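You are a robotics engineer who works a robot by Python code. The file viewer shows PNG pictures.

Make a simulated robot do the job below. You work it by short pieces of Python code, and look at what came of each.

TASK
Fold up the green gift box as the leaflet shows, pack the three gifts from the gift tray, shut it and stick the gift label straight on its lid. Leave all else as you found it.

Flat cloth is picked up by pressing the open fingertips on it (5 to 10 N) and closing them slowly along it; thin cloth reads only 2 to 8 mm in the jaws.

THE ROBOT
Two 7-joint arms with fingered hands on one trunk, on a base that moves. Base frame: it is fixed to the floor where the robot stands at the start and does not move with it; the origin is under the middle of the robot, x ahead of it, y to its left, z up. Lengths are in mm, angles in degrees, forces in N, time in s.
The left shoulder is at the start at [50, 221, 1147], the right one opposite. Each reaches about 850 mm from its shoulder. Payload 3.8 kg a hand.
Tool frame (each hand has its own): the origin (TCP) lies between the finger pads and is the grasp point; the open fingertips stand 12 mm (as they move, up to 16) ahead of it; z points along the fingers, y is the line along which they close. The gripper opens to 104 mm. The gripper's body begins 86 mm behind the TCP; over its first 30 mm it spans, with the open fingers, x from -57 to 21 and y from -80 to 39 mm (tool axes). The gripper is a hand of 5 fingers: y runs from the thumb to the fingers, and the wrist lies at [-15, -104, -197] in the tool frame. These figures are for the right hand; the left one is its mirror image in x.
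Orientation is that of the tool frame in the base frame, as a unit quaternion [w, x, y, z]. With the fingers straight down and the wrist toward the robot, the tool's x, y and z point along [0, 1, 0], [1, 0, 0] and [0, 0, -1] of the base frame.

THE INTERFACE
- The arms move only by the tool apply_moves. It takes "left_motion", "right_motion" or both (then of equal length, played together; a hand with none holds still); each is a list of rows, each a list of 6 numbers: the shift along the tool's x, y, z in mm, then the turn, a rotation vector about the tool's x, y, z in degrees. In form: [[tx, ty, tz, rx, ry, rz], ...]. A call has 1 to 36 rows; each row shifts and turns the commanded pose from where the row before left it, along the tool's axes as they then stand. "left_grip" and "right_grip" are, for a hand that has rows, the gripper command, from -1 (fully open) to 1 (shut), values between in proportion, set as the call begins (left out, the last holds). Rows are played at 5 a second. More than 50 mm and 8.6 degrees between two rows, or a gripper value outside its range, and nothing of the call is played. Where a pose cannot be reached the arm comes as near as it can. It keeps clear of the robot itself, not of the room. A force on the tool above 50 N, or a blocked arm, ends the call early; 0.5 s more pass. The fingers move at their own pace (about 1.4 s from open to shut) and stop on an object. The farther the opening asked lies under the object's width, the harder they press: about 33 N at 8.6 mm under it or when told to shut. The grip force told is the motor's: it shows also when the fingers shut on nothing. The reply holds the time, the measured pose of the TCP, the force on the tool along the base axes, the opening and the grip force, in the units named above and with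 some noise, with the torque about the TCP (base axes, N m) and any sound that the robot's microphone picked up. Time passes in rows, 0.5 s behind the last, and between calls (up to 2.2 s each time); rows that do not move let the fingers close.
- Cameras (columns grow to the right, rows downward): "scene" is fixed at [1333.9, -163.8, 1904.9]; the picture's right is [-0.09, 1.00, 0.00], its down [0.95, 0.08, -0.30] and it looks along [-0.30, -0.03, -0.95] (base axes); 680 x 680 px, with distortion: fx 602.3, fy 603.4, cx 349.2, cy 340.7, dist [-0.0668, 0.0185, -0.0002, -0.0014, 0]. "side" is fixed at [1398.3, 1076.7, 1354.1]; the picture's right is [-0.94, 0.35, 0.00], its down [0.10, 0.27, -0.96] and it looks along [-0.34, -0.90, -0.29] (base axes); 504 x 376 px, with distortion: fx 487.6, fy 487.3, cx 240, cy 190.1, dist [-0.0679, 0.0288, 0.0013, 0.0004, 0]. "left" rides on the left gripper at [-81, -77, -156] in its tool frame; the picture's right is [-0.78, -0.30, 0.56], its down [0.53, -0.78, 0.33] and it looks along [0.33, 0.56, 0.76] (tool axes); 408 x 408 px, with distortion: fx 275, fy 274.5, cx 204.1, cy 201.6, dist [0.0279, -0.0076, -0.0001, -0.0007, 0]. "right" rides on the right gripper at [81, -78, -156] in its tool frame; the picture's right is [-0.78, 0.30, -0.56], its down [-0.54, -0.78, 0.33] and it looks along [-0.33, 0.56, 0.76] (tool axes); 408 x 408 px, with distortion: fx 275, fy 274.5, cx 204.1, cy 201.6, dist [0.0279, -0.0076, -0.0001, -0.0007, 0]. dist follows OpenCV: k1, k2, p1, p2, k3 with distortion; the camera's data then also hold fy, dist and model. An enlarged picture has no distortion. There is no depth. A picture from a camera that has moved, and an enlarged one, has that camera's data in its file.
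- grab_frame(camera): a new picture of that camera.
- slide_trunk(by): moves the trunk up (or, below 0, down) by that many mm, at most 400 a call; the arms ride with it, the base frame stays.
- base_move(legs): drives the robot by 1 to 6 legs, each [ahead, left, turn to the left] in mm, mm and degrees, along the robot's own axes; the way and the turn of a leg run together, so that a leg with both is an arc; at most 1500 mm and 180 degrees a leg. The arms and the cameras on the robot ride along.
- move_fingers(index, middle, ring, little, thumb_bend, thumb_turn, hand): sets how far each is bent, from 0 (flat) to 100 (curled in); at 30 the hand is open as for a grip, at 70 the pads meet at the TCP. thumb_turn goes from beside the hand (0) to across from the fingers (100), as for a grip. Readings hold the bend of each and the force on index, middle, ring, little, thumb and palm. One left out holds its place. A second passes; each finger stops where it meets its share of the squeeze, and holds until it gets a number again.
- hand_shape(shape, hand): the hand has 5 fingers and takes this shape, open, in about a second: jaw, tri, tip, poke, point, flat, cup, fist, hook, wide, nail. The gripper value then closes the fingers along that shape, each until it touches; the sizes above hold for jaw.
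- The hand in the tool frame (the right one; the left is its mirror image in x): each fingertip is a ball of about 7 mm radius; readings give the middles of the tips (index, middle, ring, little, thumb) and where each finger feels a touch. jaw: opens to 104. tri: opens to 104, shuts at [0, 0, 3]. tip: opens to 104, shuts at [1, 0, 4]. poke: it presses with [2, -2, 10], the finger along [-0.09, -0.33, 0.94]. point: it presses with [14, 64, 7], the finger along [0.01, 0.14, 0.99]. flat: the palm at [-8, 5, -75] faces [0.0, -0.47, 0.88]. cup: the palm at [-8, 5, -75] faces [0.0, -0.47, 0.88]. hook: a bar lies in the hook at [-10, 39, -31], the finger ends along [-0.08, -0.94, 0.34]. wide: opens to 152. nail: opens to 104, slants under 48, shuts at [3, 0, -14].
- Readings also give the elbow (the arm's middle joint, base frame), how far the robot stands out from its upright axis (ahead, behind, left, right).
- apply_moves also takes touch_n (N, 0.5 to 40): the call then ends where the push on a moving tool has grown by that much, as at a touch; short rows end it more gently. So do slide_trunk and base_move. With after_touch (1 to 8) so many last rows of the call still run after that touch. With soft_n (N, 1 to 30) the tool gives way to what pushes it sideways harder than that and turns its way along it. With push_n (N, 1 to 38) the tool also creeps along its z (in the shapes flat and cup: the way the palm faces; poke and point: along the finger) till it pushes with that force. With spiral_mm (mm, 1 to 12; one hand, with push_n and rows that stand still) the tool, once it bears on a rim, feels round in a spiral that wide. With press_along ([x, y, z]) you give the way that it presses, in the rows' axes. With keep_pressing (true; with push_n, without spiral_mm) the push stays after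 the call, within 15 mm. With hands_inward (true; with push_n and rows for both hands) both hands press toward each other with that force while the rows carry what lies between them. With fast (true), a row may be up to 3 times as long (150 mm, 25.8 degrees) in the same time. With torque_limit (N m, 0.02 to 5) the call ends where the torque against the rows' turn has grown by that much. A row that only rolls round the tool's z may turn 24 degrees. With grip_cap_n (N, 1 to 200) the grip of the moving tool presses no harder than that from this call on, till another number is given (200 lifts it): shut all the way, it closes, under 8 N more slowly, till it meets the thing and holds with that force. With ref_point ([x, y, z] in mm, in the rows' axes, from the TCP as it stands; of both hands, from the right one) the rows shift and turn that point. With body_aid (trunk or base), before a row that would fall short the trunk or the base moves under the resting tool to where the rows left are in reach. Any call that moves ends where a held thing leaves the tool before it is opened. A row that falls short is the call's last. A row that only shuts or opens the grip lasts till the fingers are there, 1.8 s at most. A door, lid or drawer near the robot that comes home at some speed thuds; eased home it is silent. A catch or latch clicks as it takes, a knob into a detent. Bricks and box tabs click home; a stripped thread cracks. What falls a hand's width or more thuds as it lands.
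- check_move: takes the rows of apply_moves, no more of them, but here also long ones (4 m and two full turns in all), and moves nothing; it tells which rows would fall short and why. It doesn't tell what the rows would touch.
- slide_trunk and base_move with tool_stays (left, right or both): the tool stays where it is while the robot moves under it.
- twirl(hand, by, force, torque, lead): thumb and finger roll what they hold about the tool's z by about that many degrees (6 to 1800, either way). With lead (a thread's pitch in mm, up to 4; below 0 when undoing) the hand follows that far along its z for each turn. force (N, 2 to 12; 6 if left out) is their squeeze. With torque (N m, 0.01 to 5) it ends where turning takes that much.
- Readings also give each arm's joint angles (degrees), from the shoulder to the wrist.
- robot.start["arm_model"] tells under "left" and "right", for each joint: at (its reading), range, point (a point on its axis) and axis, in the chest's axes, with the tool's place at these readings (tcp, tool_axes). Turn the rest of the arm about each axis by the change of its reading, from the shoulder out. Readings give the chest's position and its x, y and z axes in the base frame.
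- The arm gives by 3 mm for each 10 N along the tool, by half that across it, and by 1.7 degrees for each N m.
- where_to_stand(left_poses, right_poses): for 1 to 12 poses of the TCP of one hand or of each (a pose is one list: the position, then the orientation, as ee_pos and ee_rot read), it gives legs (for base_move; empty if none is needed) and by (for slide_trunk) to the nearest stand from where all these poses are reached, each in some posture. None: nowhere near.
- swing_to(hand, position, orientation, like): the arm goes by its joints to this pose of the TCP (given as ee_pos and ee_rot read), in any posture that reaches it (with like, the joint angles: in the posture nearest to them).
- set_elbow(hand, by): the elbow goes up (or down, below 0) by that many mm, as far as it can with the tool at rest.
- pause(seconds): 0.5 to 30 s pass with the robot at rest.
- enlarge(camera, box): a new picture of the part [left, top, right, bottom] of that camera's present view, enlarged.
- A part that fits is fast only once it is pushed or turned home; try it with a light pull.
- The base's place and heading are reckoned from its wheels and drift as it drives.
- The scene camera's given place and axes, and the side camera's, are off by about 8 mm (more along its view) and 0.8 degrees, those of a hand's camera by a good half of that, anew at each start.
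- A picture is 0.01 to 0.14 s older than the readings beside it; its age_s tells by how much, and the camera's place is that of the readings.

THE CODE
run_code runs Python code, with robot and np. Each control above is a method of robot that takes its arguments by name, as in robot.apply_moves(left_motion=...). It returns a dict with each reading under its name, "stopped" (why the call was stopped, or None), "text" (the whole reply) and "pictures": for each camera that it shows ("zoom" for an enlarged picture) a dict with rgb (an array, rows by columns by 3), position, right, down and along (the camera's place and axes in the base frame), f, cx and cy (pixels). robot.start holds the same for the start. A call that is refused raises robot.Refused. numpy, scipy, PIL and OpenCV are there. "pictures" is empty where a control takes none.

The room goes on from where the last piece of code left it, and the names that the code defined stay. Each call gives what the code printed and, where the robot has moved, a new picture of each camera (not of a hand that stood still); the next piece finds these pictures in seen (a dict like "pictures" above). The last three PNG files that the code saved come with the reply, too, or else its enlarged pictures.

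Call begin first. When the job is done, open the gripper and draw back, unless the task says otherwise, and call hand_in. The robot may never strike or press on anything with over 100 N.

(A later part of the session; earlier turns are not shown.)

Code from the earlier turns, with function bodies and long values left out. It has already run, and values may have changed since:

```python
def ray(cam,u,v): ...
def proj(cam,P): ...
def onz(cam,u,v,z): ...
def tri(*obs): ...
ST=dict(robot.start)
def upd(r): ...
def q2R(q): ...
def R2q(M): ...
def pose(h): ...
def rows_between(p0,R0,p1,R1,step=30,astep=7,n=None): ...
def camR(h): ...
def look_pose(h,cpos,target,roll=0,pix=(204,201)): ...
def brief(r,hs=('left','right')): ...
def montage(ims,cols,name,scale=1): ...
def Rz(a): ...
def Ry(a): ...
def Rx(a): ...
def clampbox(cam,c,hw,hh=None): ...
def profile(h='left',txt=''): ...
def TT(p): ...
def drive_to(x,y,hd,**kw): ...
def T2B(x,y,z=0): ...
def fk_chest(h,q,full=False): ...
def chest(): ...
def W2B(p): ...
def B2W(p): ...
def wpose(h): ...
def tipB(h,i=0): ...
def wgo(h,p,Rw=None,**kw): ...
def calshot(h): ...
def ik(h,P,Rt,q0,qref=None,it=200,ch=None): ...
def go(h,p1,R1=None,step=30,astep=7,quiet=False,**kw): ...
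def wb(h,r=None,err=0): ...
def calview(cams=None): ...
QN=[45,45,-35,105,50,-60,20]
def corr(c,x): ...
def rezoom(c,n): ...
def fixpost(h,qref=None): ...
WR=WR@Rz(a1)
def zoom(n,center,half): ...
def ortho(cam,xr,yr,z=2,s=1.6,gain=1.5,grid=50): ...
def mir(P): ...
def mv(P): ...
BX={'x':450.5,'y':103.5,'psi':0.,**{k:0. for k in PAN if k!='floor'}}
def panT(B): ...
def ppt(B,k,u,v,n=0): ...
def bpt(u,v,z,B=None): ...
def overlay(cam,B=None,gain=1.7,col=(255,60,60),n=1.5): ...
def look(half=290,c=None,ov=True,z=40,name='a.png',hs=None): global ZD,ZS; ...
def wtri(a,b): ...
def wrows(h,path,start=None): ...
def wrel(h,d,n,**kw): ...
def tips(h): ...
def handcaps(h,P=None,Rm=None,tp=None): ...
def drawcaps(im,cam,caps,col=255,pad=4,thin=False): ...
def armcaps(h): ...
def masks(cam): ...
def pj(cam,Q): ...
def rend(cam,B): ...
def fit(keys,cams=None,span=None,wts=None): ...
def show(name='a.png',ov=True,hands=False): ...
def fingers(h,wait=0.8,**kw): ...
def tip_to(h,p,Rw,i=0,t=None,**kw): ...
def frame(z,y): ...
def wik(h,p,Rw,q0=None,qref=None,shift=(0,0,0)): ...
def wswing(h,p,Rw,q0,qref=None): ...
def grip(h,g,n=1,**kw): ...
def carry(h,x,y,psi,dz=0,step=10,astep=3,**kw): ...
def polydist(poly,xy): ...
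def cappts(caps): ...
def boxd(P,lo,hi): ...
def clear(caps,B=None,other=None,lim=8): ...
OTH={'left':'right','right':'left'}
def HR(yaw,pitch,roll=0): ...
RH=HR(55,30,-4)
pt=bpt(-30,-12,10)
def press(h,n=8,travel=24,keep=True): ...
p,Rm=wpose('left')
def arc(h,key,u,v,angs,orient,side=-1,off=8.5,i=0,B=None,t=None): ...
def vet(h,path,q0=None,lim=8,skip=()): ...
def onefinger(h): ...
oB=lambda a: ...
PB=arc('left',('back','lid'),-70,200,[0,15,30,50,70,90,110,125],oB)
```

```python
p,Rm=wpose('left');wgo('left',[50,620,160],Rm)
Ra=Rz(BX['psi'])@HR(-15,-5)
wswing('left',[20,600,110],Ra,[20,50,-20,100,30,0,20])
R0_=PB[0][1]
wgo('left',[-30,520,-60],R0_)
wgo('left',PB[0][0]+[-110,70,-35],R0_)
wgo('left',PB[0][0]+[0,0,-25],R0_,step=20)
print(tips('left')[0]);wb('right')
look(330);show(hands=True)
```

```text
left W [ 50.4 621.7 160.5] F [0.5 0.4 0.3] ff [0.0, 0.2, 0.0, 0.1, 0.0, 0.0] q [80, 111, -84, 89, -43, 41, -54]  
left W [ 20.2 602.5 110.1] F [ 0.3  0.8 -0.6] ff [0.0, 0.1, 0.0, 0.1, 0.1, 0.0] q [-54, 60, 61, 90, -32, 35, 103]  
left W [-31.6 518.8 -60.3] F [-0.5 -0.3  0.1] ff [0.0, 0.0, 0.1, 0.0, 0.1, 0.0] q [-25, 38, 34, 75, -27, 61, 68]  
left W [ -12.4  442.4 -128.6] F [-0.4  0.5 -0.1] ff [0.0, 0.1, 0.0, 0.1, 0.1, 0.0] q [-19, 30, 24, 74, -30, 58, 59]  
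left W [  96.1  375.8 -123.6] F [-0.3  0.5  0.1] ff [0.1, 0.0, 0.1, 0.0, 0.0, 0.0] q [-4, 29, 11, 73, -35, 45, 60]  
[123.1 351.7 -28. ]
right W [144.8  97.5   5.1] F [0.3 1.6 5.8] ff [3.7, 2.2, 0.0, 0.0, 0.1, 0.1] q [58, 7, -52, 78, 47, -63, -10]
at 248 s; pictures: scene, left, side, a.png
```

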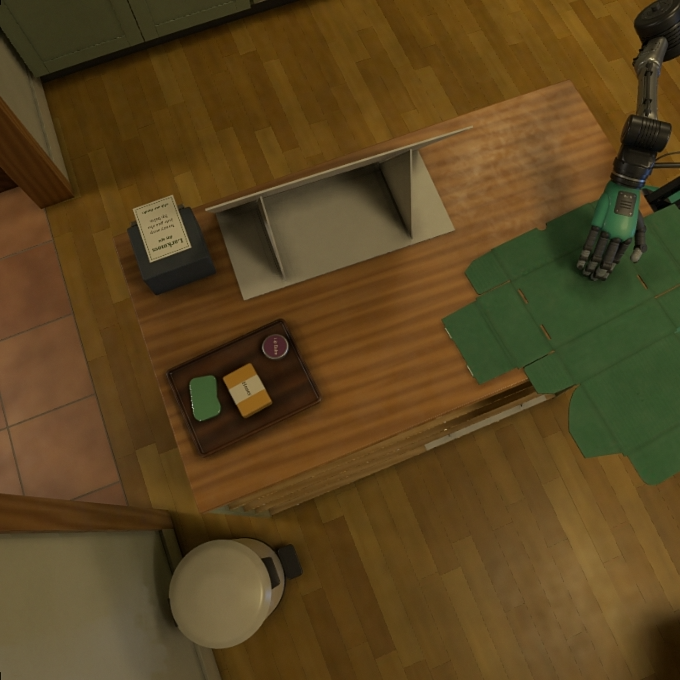

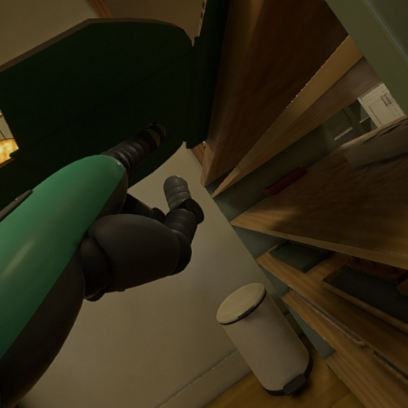

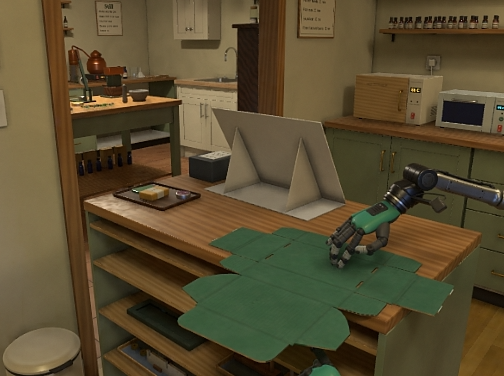

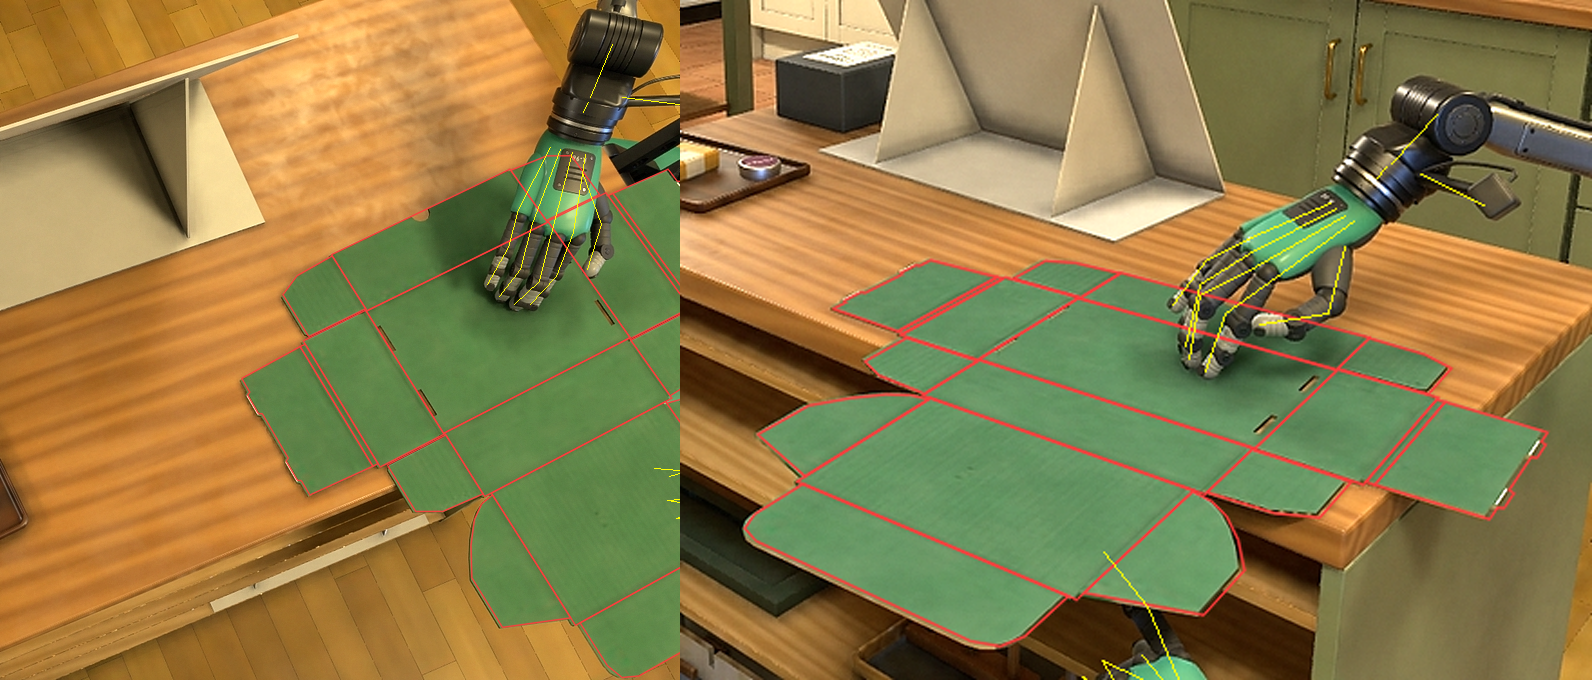

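```python
def run(h,path,step=10,astep=4,quiet=False,**kw):
    p0,R0=wpose(h);rows=[]
    for e in path:
        p1,R1=np.array(e[0],float),e[1];rows+=rows_between(p0,R0,p1,R1,step,astep);p0,R0=p1,R1
    for i in range(0,len(rows),36):
        r=upd(robot.apply_moves(**{h+'_motion':rows[i:i+36]},**kw))
        if r['stopped']:break
    err=np.linalg.norm(wpose(h)[0]-p0)
    if not quiet or r['stopped'] or err>5: wb(h,r,err)
    return r
def mf(s=0.6):
    r=upd(robot.pause(seconds=s))
    print('   mean F: L',np.round(WR.T@np.array(r['left_mean force']),2).tolist(),r['left_finger forces'],' R',np.round(WR.T@np.array(r['right_mean force']),2).tolist(),r['right_finger forces'])
mf()
for angs in ([0,4,8],[15],[22,30]):
    run('left',arc('left',('back','lid'),-70,200,angs,oB),step=6);mf()
BX['back']=30
look(330);fit(['x','y','psi','back','lid']);show(hands=True)
```

```text
mean F: L [-0.06, -0.37, -0.04] [0.0, 0.0, 0.0, 0.0, 0.0, 0.1]  R [-0.4, 0.14, 8.24] [0.0, 11.1, 0.0, 0.1, 0.0, 0.0]
left W [100.  373.9 -85. ] F [-0.3 -0.1 -1.2] ff [1.7, 0.1, 0.1, 0.1, 0.1, 0.0] q [-7, 34, 12, 82, -36, 40, 68]  
   mean F: L [0.24, -0.81, -1.73] [1.2, 0.1, 0.1, 0.0, 0.0, 0.0]  R [-1.26, -0.27, 9.98] [0.1, 7.1, 0.1, 0.0, 0.1, 0.0]
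left W [ 97.6 375.1 -69.3] F [-0.4  0.  -2.2] ff [1.8, 0.0, 0.0, 0.1, 0.1, 0.1] q [-8, 36, 12, 84, -35, 39, 70]  
   mean F: L [0.34, 0.33, -1.76] [1.8, 0.0, 0.0, 0.0, 0.1, 0.0]  R [-0.91, -0.43, 5.87] [0.0, 8.4, 0.1, 0.1, 0.0, 0.1]
left W [ 96.  367.6 -36.2] F [-0.2  1.8 -1.7] ff [2.6, 0.0, 0.0, 0.0, 0.0, 0.0] q [-12, 43, 12, 91, -35, 35, 77]  
   mean F: L [-0.41, 0.85, -2.57] [2.7, 0.1, 0.0, 0.0, 0.1, 0.0]  R [-0.03, -1.51, 7.57] [0.1, 9.0, 0.0, 0.1, 0.0, 0.0]
{'x': 213.0, 'y': 156.0, 'psi': 4.6, 'back': 29.5, 'lid': 2.5}
at 255 s; pictures: scene, left, side, a.png
```

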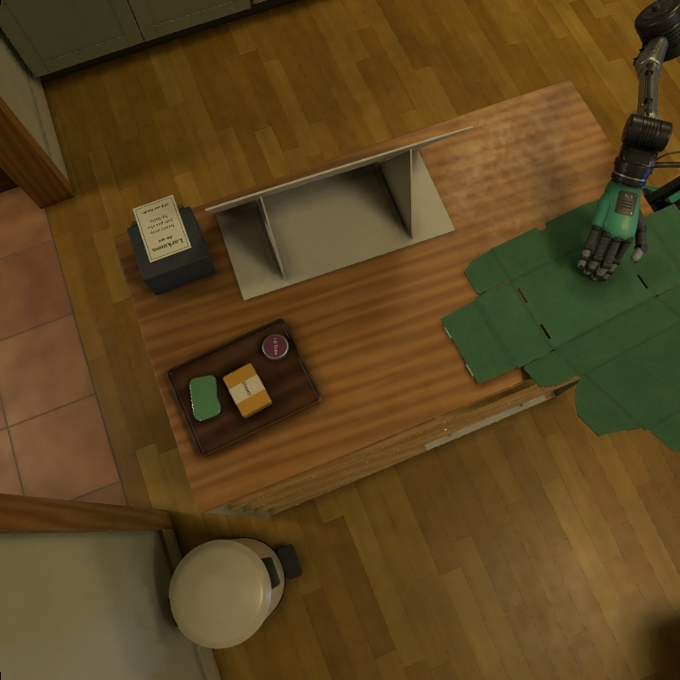

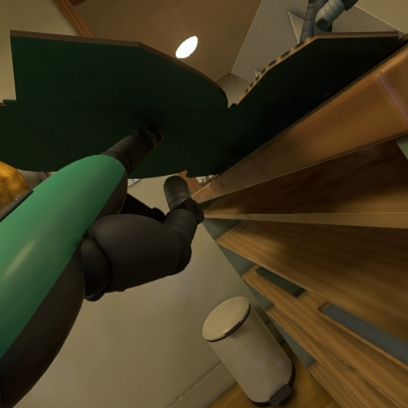

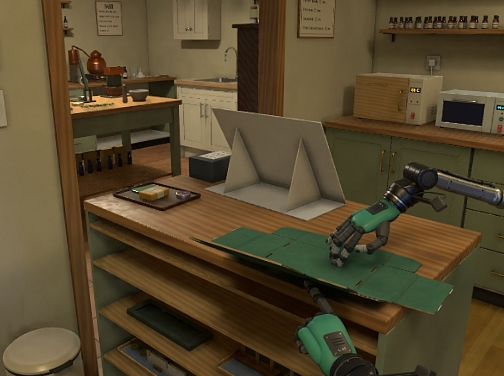

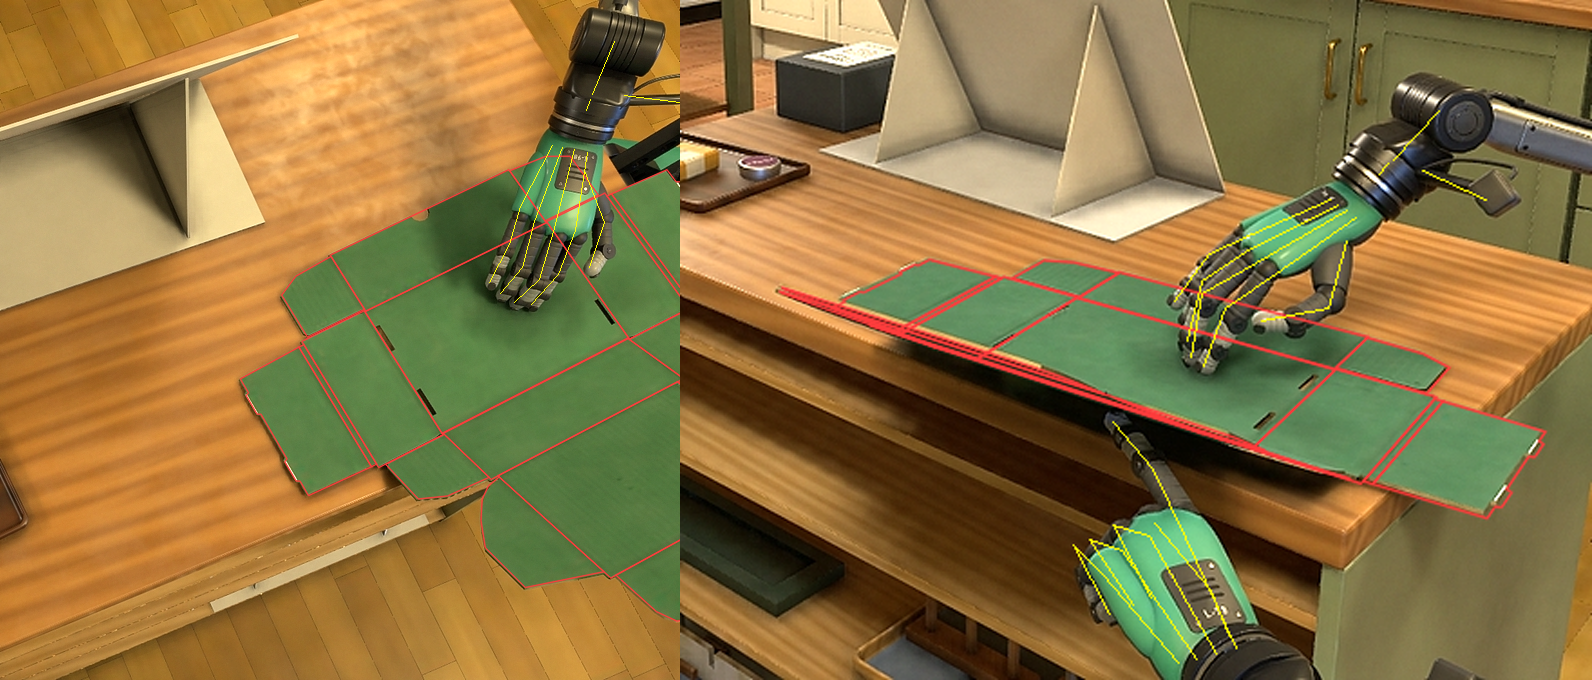

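```python
def repress(h,n):
    p,Rm=wpose(h);return wrel(h,[0,0,0],5,push_n=n,press_along=[float(x) for x in Rm.T@[0,0,-1]],keep_pressing=True)
repress('right',15);print(tips('right')[:3])
for angs,u in (([38,45],-50),([52,60],-35),([68,75],-35),([82,90],-35)):
    run('left',arc('left',('back','lid'),u,200,angs,oB),step=7);mf()
BX['back']=90
look(330);fit(['x','y','psi','back','lid']);show(hands=True)
```

```text
right W [143.2 100.    5.7] F [-2.7  0.3 16.5] ff [0.1, 16.2, 0.0, 0.0, 0.1, 0.0] q [57, 7, -52, 78, 47, -62, -10]  
[[170.  153.   10.5]
 [186.3 145.7   9.2]
 [198.4 133.6  15.2]]
left W [115.5 352.4   2. ] F [ 0.1  3.1 -1.3] ff [2.4, 0.1, 0.0, 0.0, 0.1, 0.0] q [-8, 50, 8, 94, -37, 31, 86]  
   mean F: L [0.58, 2.45, -1.05] [2.4, 0.0, 0.0, 0.0, 0.0, 0.0]  R [-0.71, 0.17, 14.11] [1.3, 12.0, 0.0, 0.0, 0.1, 0.0]
left W [132.9 334.   24.4] F [-0.6  0.8 -1.4] ff [1.8, 0.1, 0.0, 0.0, 0.0, 0.1] q [-3, 58, 2, 96, -38, 27, 93]  
   mean F: L [0.43, 1.96, -1.05] [2.1, 0.0, 0.0, 0.0, 0.0, 0.0]  R [-0.54, -1.48, 14.25] [5.1, 6.5, 0.0, 0.1, 0.0, 0.0]
left W [135.3 309.7  33.5] F [ 0.6  1.8 -1.1] ff [2.0, 0.0, 0.0, 0.1, 0.0, 0.0] q [3, 64, -6, 97, -39, 27, 98]  
   mean F: L [-0.23, 1.37, -0.89] [1.4, 0.0, 0.0, 0.1, 0.0, 0.1]  R [-2.15, -0.79, 15.65] [0.0, 17.4, 0.0, 0.0, 0.1, 0.0]
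left W [133.8 280.4  39. ] F [0.2 1.4 0. ] ff [1.7, 0.0, 0.1, 0.0, 0.1, 0.0] q [10, 67, -14, 99, -42, 27, 103]  
   mean F: L [-0.42, 1.65, 0.9] [1.3, 0.0, 0.0, 0.0, 0.1, 0.1]  R [-1.28, -1.37, 15.17] [0.1, 18.1, 0.1, 0.1, 0.1, 0.0]
{'x': 214.0, 'y': 155.0, 'psi': 4.6, 'back': 89.0, 'lid': 3.0}
at 266 s; pictures: scene, left, side, a.png
```

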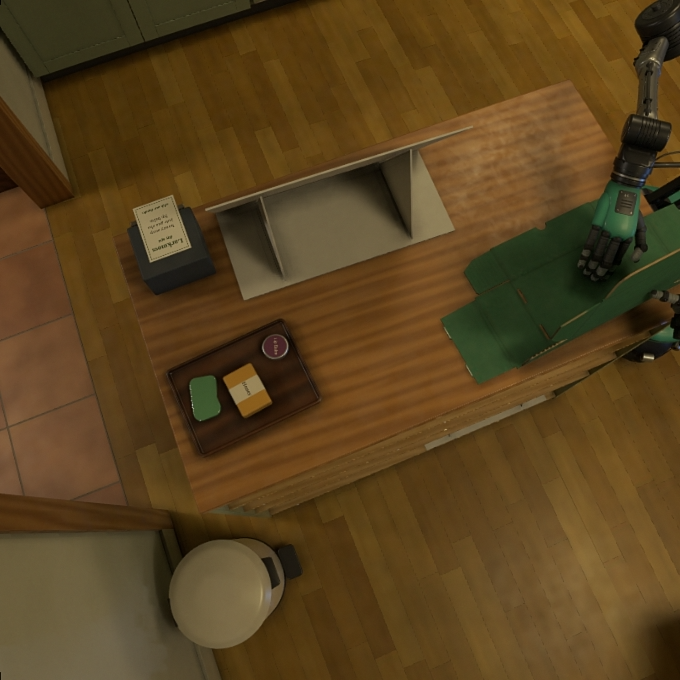

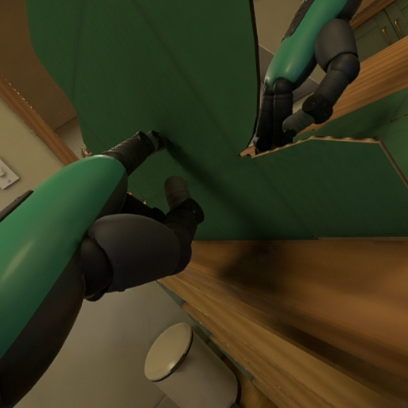

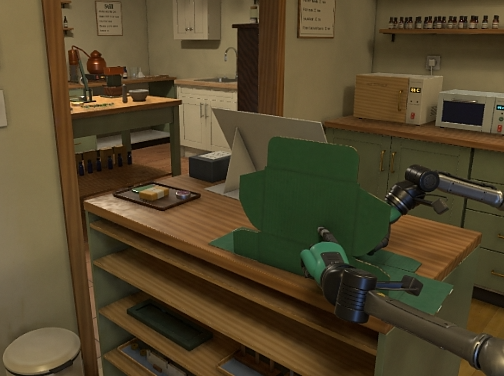

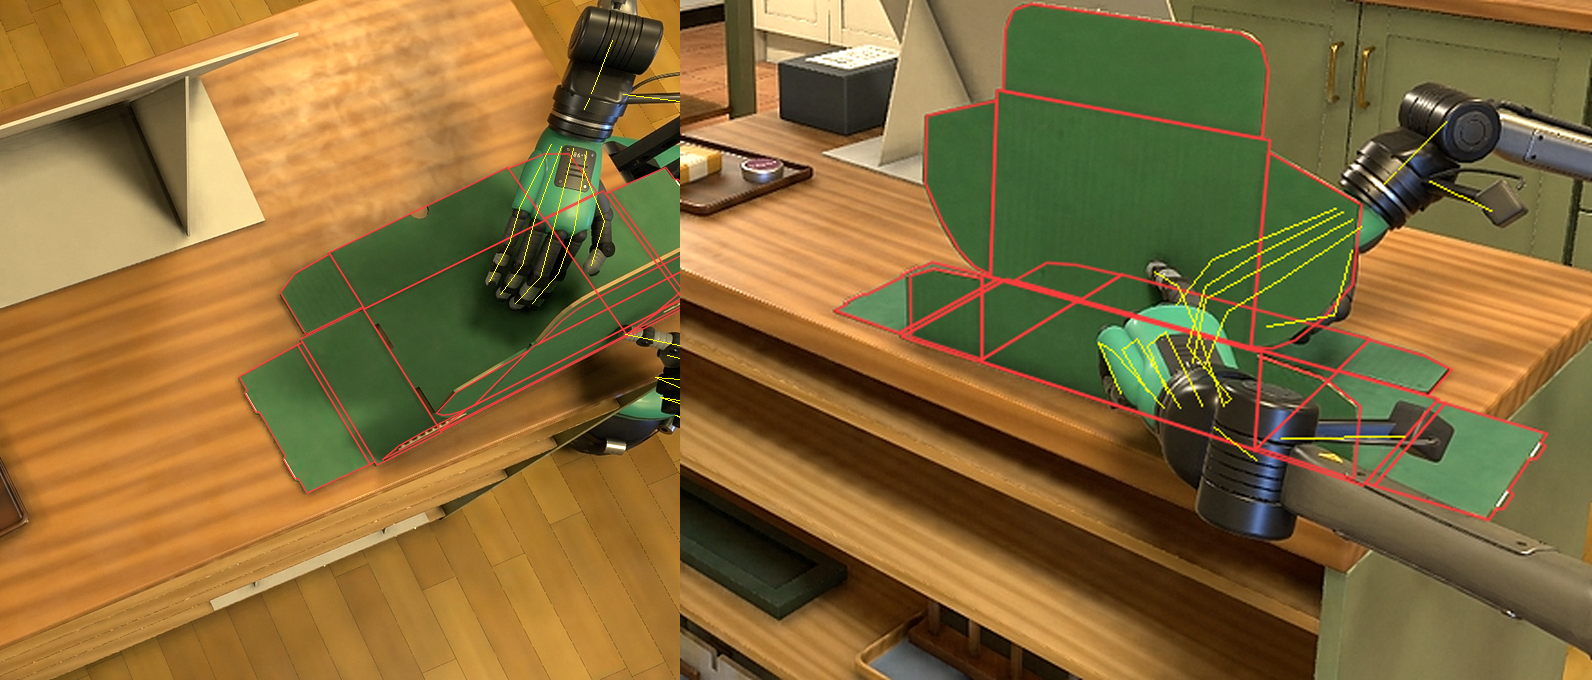

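```python
run('left',arc('left',('back','lid'),-35,200,[97,104,110],oB),step=7);mf(1.0)
for a in (100,90,80,70,60):
    run('left',arc('left',('back','lid'),-35,200,[a+5,a],oB),step=8,quiet=True);print(a,end='');mf()
    if ST['left_finger forces'][0]<0.2 and a<=80: break
BX['back']=a+8
look(330);fit(['back','lid']);show(hands=True)
```

```text
left W [141.5 241.3  46.5] F [-0.1  0.9  1.2] ff [1.3, 0.0, 0.1, 0.0, 0.0, 0.1] q [28, 67, -30, 98, -53, 30, 116]  ERR 5
   mean F: L [-0.12, 1.38, 0.66] [1.3, 0.1, 0.0, 0.1, 0.0, 0.0]  R [-0.56, -0.13, 15.58] [0.0, 14.5, 0.0, 0.0, 0.0, 0.1]
100   mean F: L [0.44, 0.58, 0.42] [0.6, 0.1, 0.0, 0.0, 0.1, 0.1]  R [-0.85, 0.16, 13.96] [0.0, 11.8, 0.0, 0.0, 0.1, 0.1]
90   mean F: L [0.04, 0.63, 0.3] [0.7, 0.0, 0.0, 0.0, 0.0, 0.0]  R [-0.31, 0.11, 16.32] [0.1, 14.8, 0.1, 0.1, 0.0, 0.1]
80   mean F: L [0.16, 0.29, 0.18] [0.3, 0.1, 0.0, 0.1, 0.0, 0.1]  R [0.41, 0.15, 13.57] [1.3, 13.2, 0.1, 0.0, 0.0, 0.0]
70   mean F: L [-0.06, -0.4, 0.04] [0.0, 0.0, 0.0, 0.1, 0.0, 0.0]  R [-1.09, -0.75, 16.89] [0.0, 15.5, 0.0, 0.1, 0.0, 0.0]
{'back': 67.0, 'lid': 12.5}
at 279 s; pictures: scene, left, side, a.png
```

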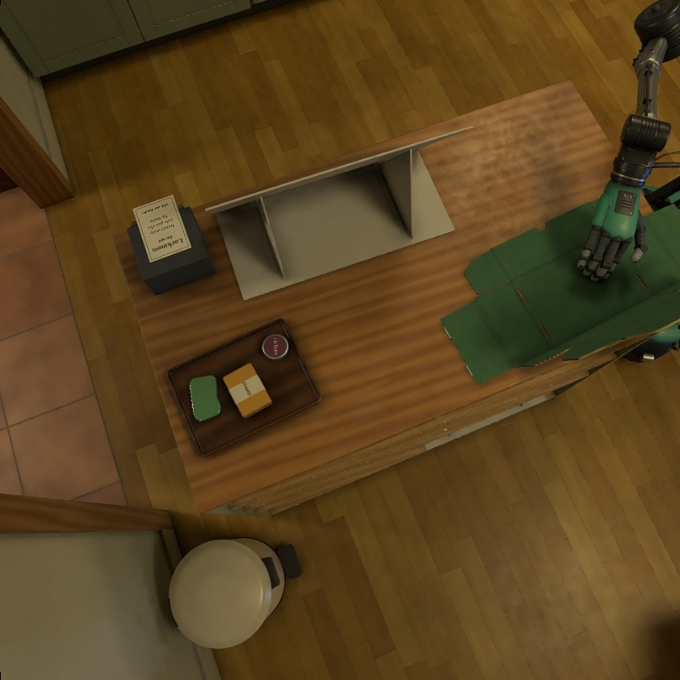

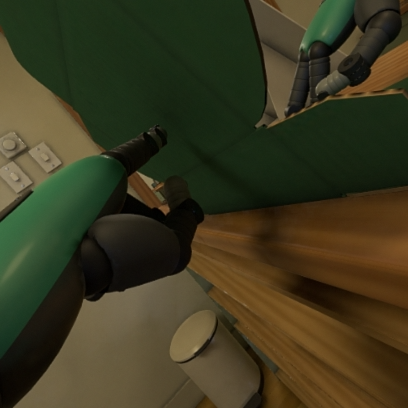

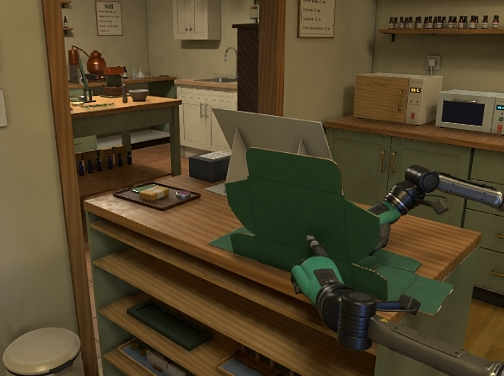

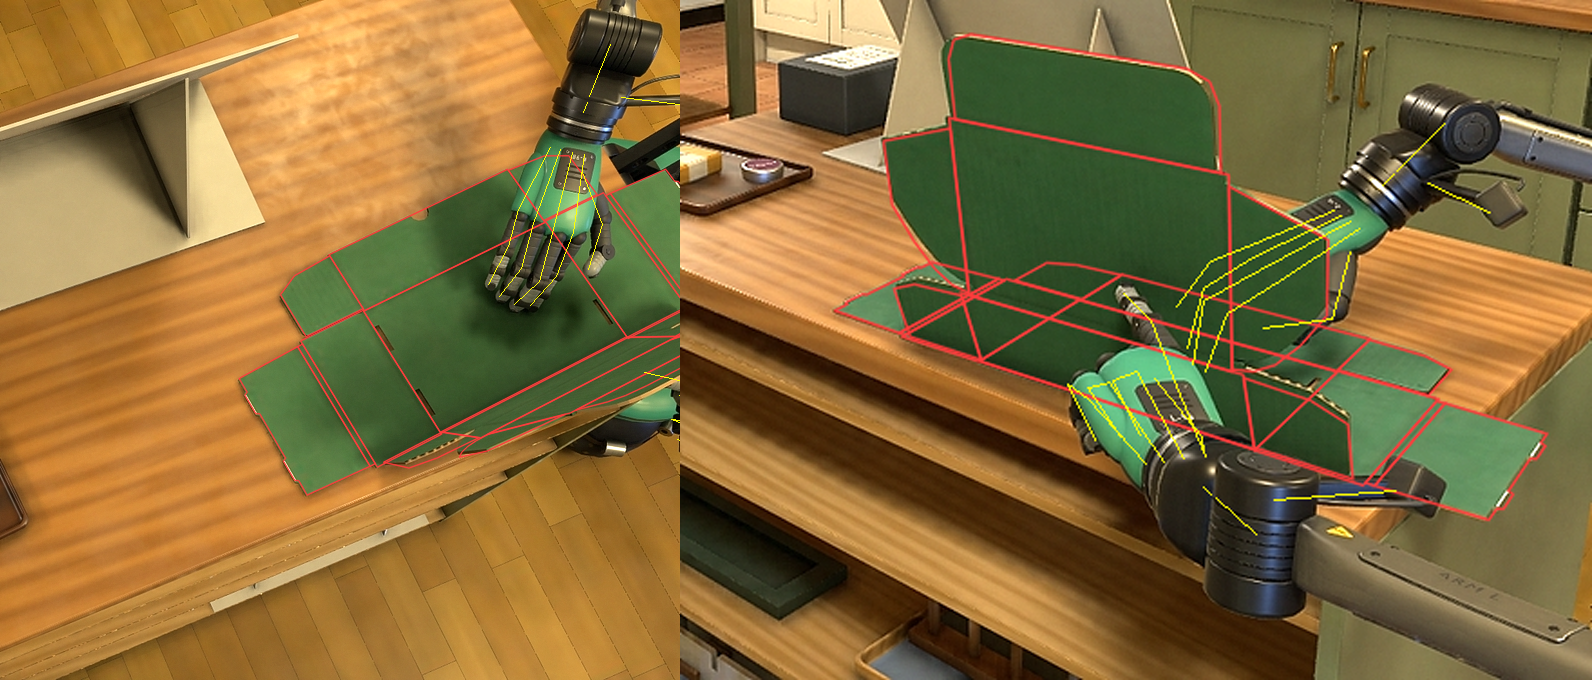

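```python
BX.update(back=76,lid=0);fit(['back'])
print(clear(handcaps('right')+armcaps('right'),dict(BX,back=130),lim=15))
run('left',arc('left',('back','lid'),-35,200,[80,90,100,110,118,126],oB),step=8);mf(1.0);print(tips('left')[0])
BX['back']=126;look(330);fit(['back']);show('b.png')
run('left',arc('left',('back','lid'),-35,200,[118,110,100,90,78],oB),step=8);mf(1.0)
BX['back']=88;look(330);fit(['back']);show(hands=True)
```

```text
{'back': 75.5}
{('f1d', 'floor'): -2, ('f2d', 'floor'): 3, ('f0d', 'floor'): -1, ('thd', 'back'): 14, ('f0p', 'lid'): 14, ('f1p', 'lid'): 14, ('thd', 'lid'): 8, ('f1d', 'table'): 1, ('f2d', 'table'): 6, ('f0d', 'table'): 2}
left W [145.5 223.5  37.3] F [0.2 0.9 1.2] ff [1.6, 0.1, 0.0, 0.0, 0.1, 0.0] q [36, 64, -35, 95, -60, 36, 121]  
   mean F: L [-0.09, 1.02, 1.0] [1.6, 0.1, 0.0, 0.1, 0.0, 0.1]  R [-0.97, -0.47, 15.34] [0.3, 15.1, 0.0, 0.0, 0.1, 0.0]
[177.8 160.9 107.8]
{'back': 126.0}
left W [138.4 304.3  41.1] F [ 0.2 -0.2 -0.3] ff [0.0, 0.0, 0.1, 0.0, 0.1, 0.0] q [6, 67, -9, 98, -37, 26, 99]  
   mean F: L [-0.02, -0.06, -0.06] [0.0, 0.0, 0.1, 0.0, 0.1, 0.0]  R [-0.75, -1.21, 15.26] [0.5, 13.6, 0.1, 0.0, 0.0, 0.1]
{'back': 88.5}
at 289 s; pictures: scene, left, side, b.png, a.png
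```

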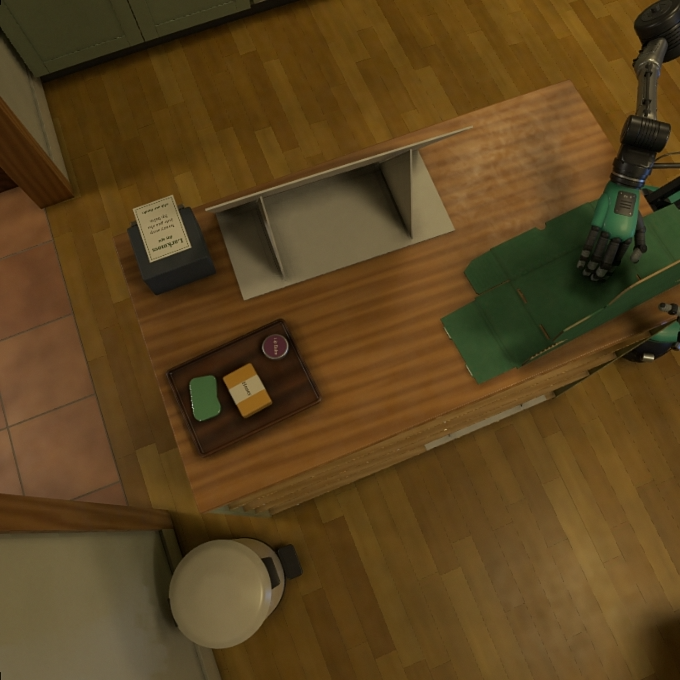

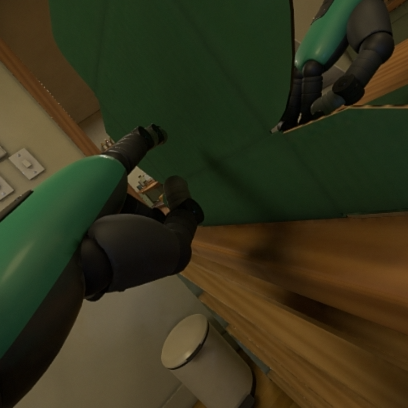

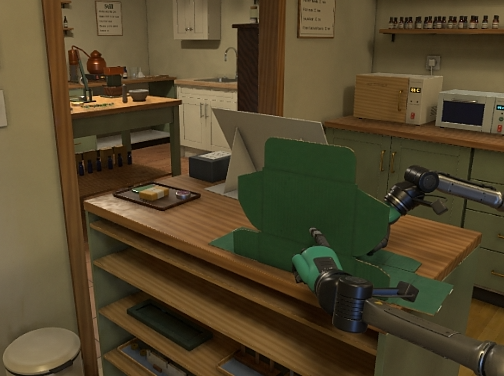

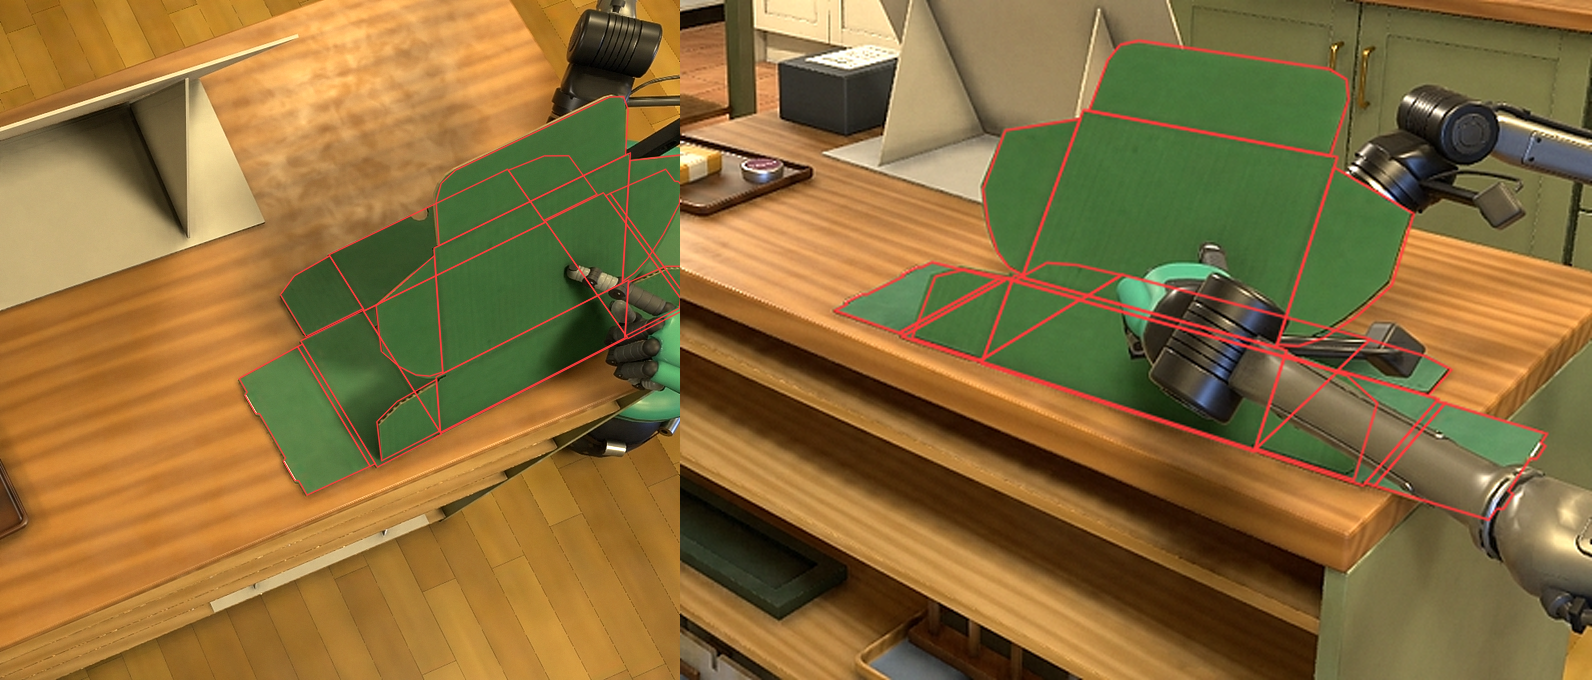

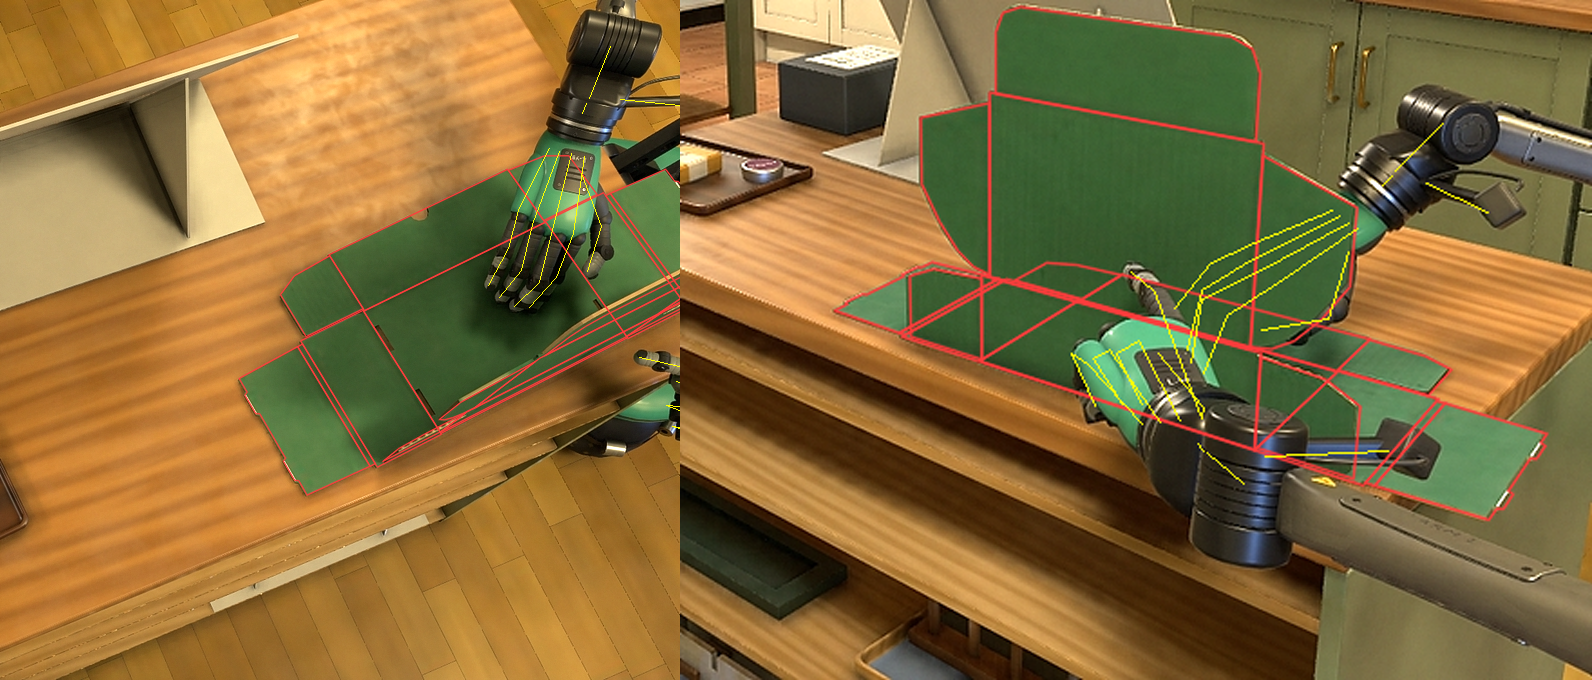

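```python
p,Rm=wpose('left');wgo('left',[60,400,70],Rm)
wrel('right',[0,0,25],3);wgo('right',[60,-60,130],HR(30,35))
def wdrive(x,y,hd=None,**kw):
    p=W2B([x,y,0]);h0=np.degrees(np.arctan2(WR[1,0],WR[0,0]))
    r=drive_to(p[0],p[1],ST['robot x, y, heading'][2] if hd is None else h0+hd,**kw);print('base W',wbase());return r
def wbase():
    X,Y,Hd=ST['robot x, y, heading'];p=B2W([X,Y,0]);return np.array([p[0],p[1],Hd-np.degrees(np.arctan2(WR[1,0],WR[0,0]))])
print(wbase())
wdrive(wbase()[0]-130,wbase()[1])
upd(robot.hand_shape(shape='tri',hand='left'))
look(330);fit(['x','y','psi','back'])
pw=ppt(BX,'il',-250,12);RPN=Rz(BX['psi']-4)@frame([1,0,-0.08],[0,0,1])
print(pw)
vet('left',[([-110,400,60],RPN,BX),([-130,250,20],RPN,BX),(pw-RPN@[0,0,70],RPN,BX),(pw,RPN,BX),(pw+[-115,0,0],RPN,dict(BX,x=100))],lim=15)
```

```text
left W [ 59.7 401.8  68.1] F [ 0.2  0.4 -0.4] ff [0.0, 0.0, 0.0, 0.0, 0.0, 0.0] q [-30, 63, 32, 99, -36, 43, 97]  
right W [146.2  98.1  19.7] F [0.6 0.3 0.3] ff [0.0, 0.0, 0.0, 0.0, 0.1, 0.1] q [60, 6, -51, 78, 47, -66, -10]  
right W [ 60.1 -60.1 127.8] F [ 0.3 -0.6 -0.7] ff [0.0, 0.1, 0.0, 0.0, 0.1, 0.0] q [55, 27, -37, 116, 46, -96, 24]  
[-423.4    9.    -2. ]
[[-129.91733706536144, -4.635248628210572, 0.0]] None [398.2, 851.0, -63.6] [575.0, 373.0, 606.0, 410.0]
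base W [-552.5    7.5   -1.6]
{'x': 215.5, 'y': 155.0, 'psi': 4.6, 'back': 89.5}
[-34.7 146.9   1.5]
0 [-110, 400, 60] [-29, 26, 18, 108, 26, 45, 7]  {}
1 [-130, 250, 20] [-29, 18, -3, 112, 27, 49, -16]  {}
2 [-104.4  146.2    7.1] [-19, 11, -18, 106, 27, 50, -30]  {}
3 [-34.7 146.9   1.5] [-6, 10, -17, 95, 29, 47, -28]  {}
4 [-149.7  146.9    1.5] [-26, 13, -19, 109, 27, 54, -30]  {}
at 296 s; pictures: scene, right, left, side, a.png
```

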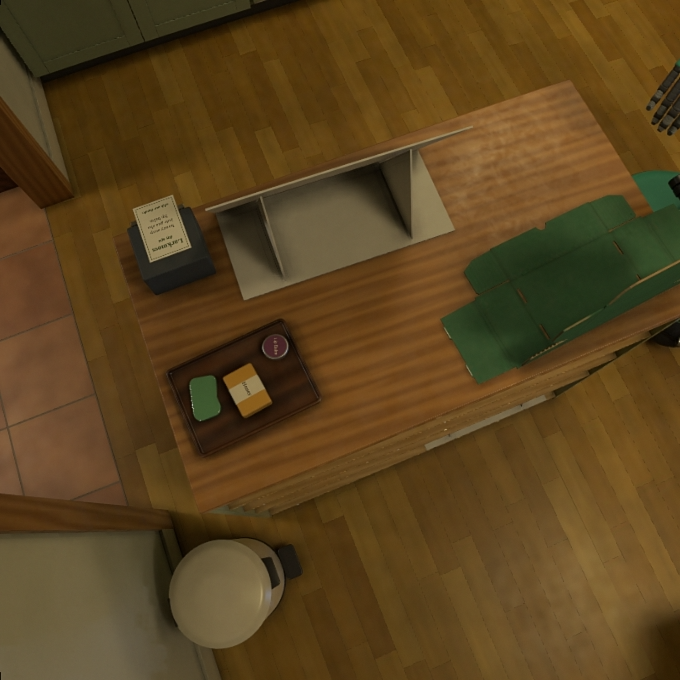

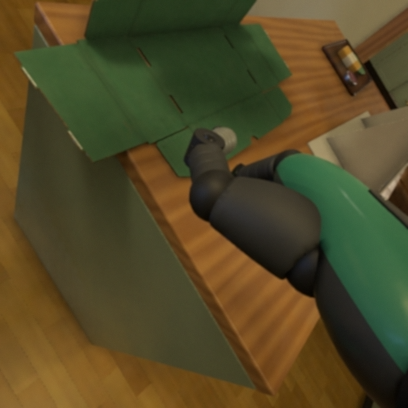

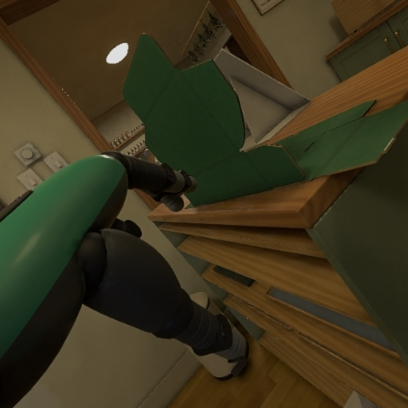

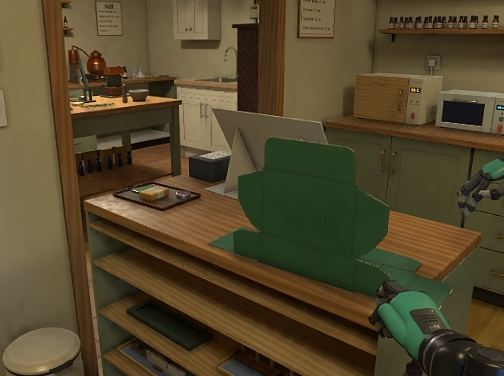

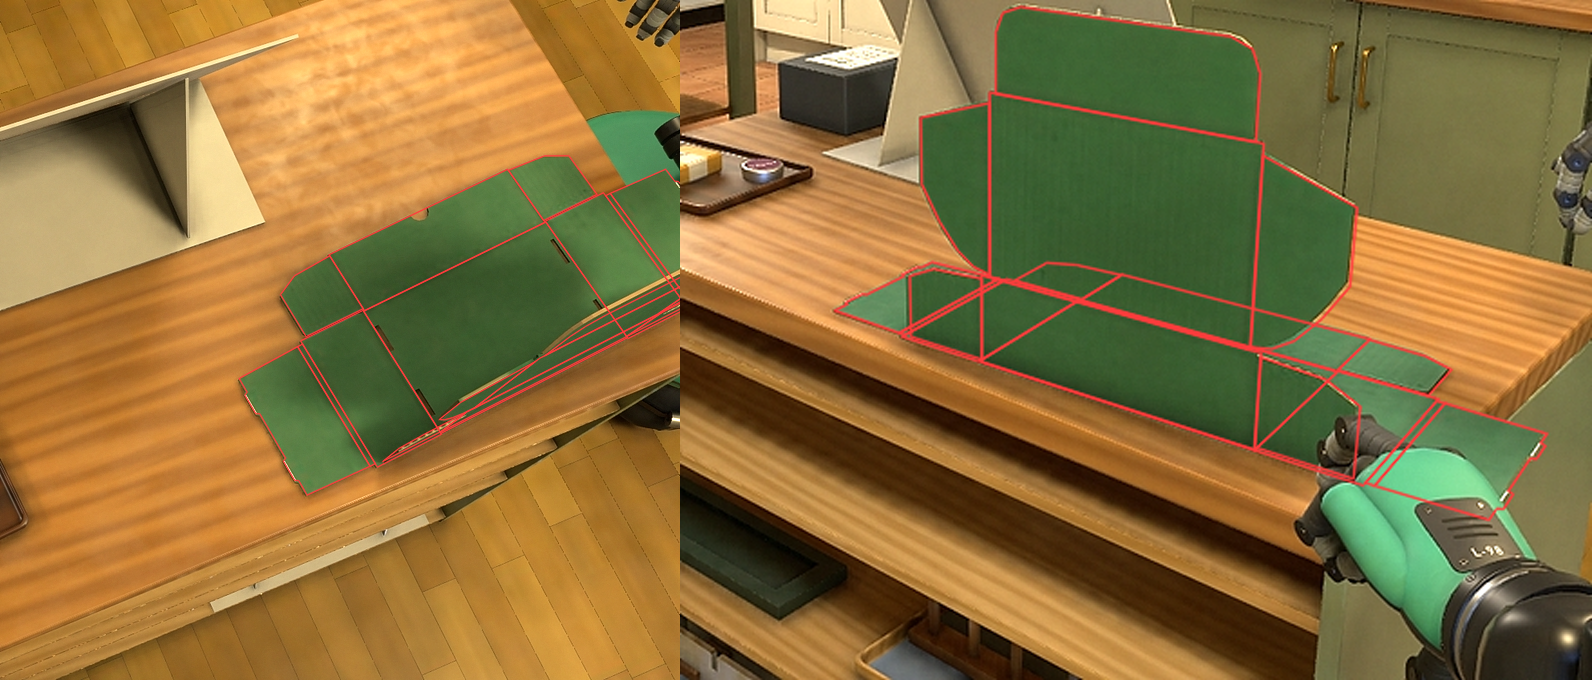

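```python
run('left',[([-110,400,60],RPN),([-130,250,20],RPN),(pw-RPN@[0,0,70],RPN)],step=25,astep=6)
run('left',[(pw,RPN)],step=10)
grip('left',0.6,grip_cap_n=14);print(tips('left'))
grip('left',1,grip_cap_n=14);grip('left',1,3)
carry('left',160,148,2)
look(330);fit(['x','y','psi'])
carry('left',108,135,0)
look(330);fit(['x','y','psi']);show(hands=True)
```

```text
left W [-108.7  146.8    8.8] F [0.6 0.6 0. ] ff [0.0, 0.0, 0.0, 0.0, 0.0, 0.0] q [-22, 1, -10, 106, 12, 46, -18]  
left W [-32.6 145.5   1.8] F [ 0.4 -0.5 -0.1] ff [0.1, 0.0, 0.1, 0.1, 0.0, 0.0] q [-6, 9, -17, 94, 28, 47, -28]  
left W [-32.7 145.6   1.9] F [ 0.7 -0.6  0.1] ff [0.0, 0.0, 0.0, 0.1, 0.0, 0.0] q [-6, 9, -17, 94, 28, 47, -28]  
   open 22.0 force 0.1
[[-26.9 137.7  18.3]
 [-28.1 153.6  18.2]
 [-89.1 169.7  -0.2]
 [-95.7 182.4  -1.1]
 [-31.1 144.8 -16.7]]
left W [-32.9 145.5   1.8] F [-0.1 -0.5  0.2] ff [3.2, 4.8, 0.1, 0.0, 7.8, 0.0] q [-6, 9, -17, 94, 28, 47, -28]  
   open 0.0 force 13.5
left W [-32.8 145.5   2. ] F [-0.1 -0.6  0.8] ff [6.1, 7.2, 0.0, 0.0, 13.2, 0.0] q [-6, 9, -17, 94, 28, 47, -28]  
   open 0.0 force 13.8
left W [-90.  151.2   1.7] F [-0.2 -0.4 -0.8] ff [5.7, 7.9, 0.0, 0.0, 13.3, 0.1] q [-15, 15, -19, 103, 30, 50, -28]  
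{'x': 160.0, 'y': 146.5, 'psi': 1.6}
left W [-140.   145.8    1.1] F [-0.4 -0.3  0.2] ff [5.2, 8.5, 0.0, 0.0, 13.6, 0.0] q [-24, 18, -20, 108, 29, 53, -28]  
{'x': 109.0, 'y': 136.0, 'psi': 0.0}
at 312 s; pictures: scene, left, side, a.png
```

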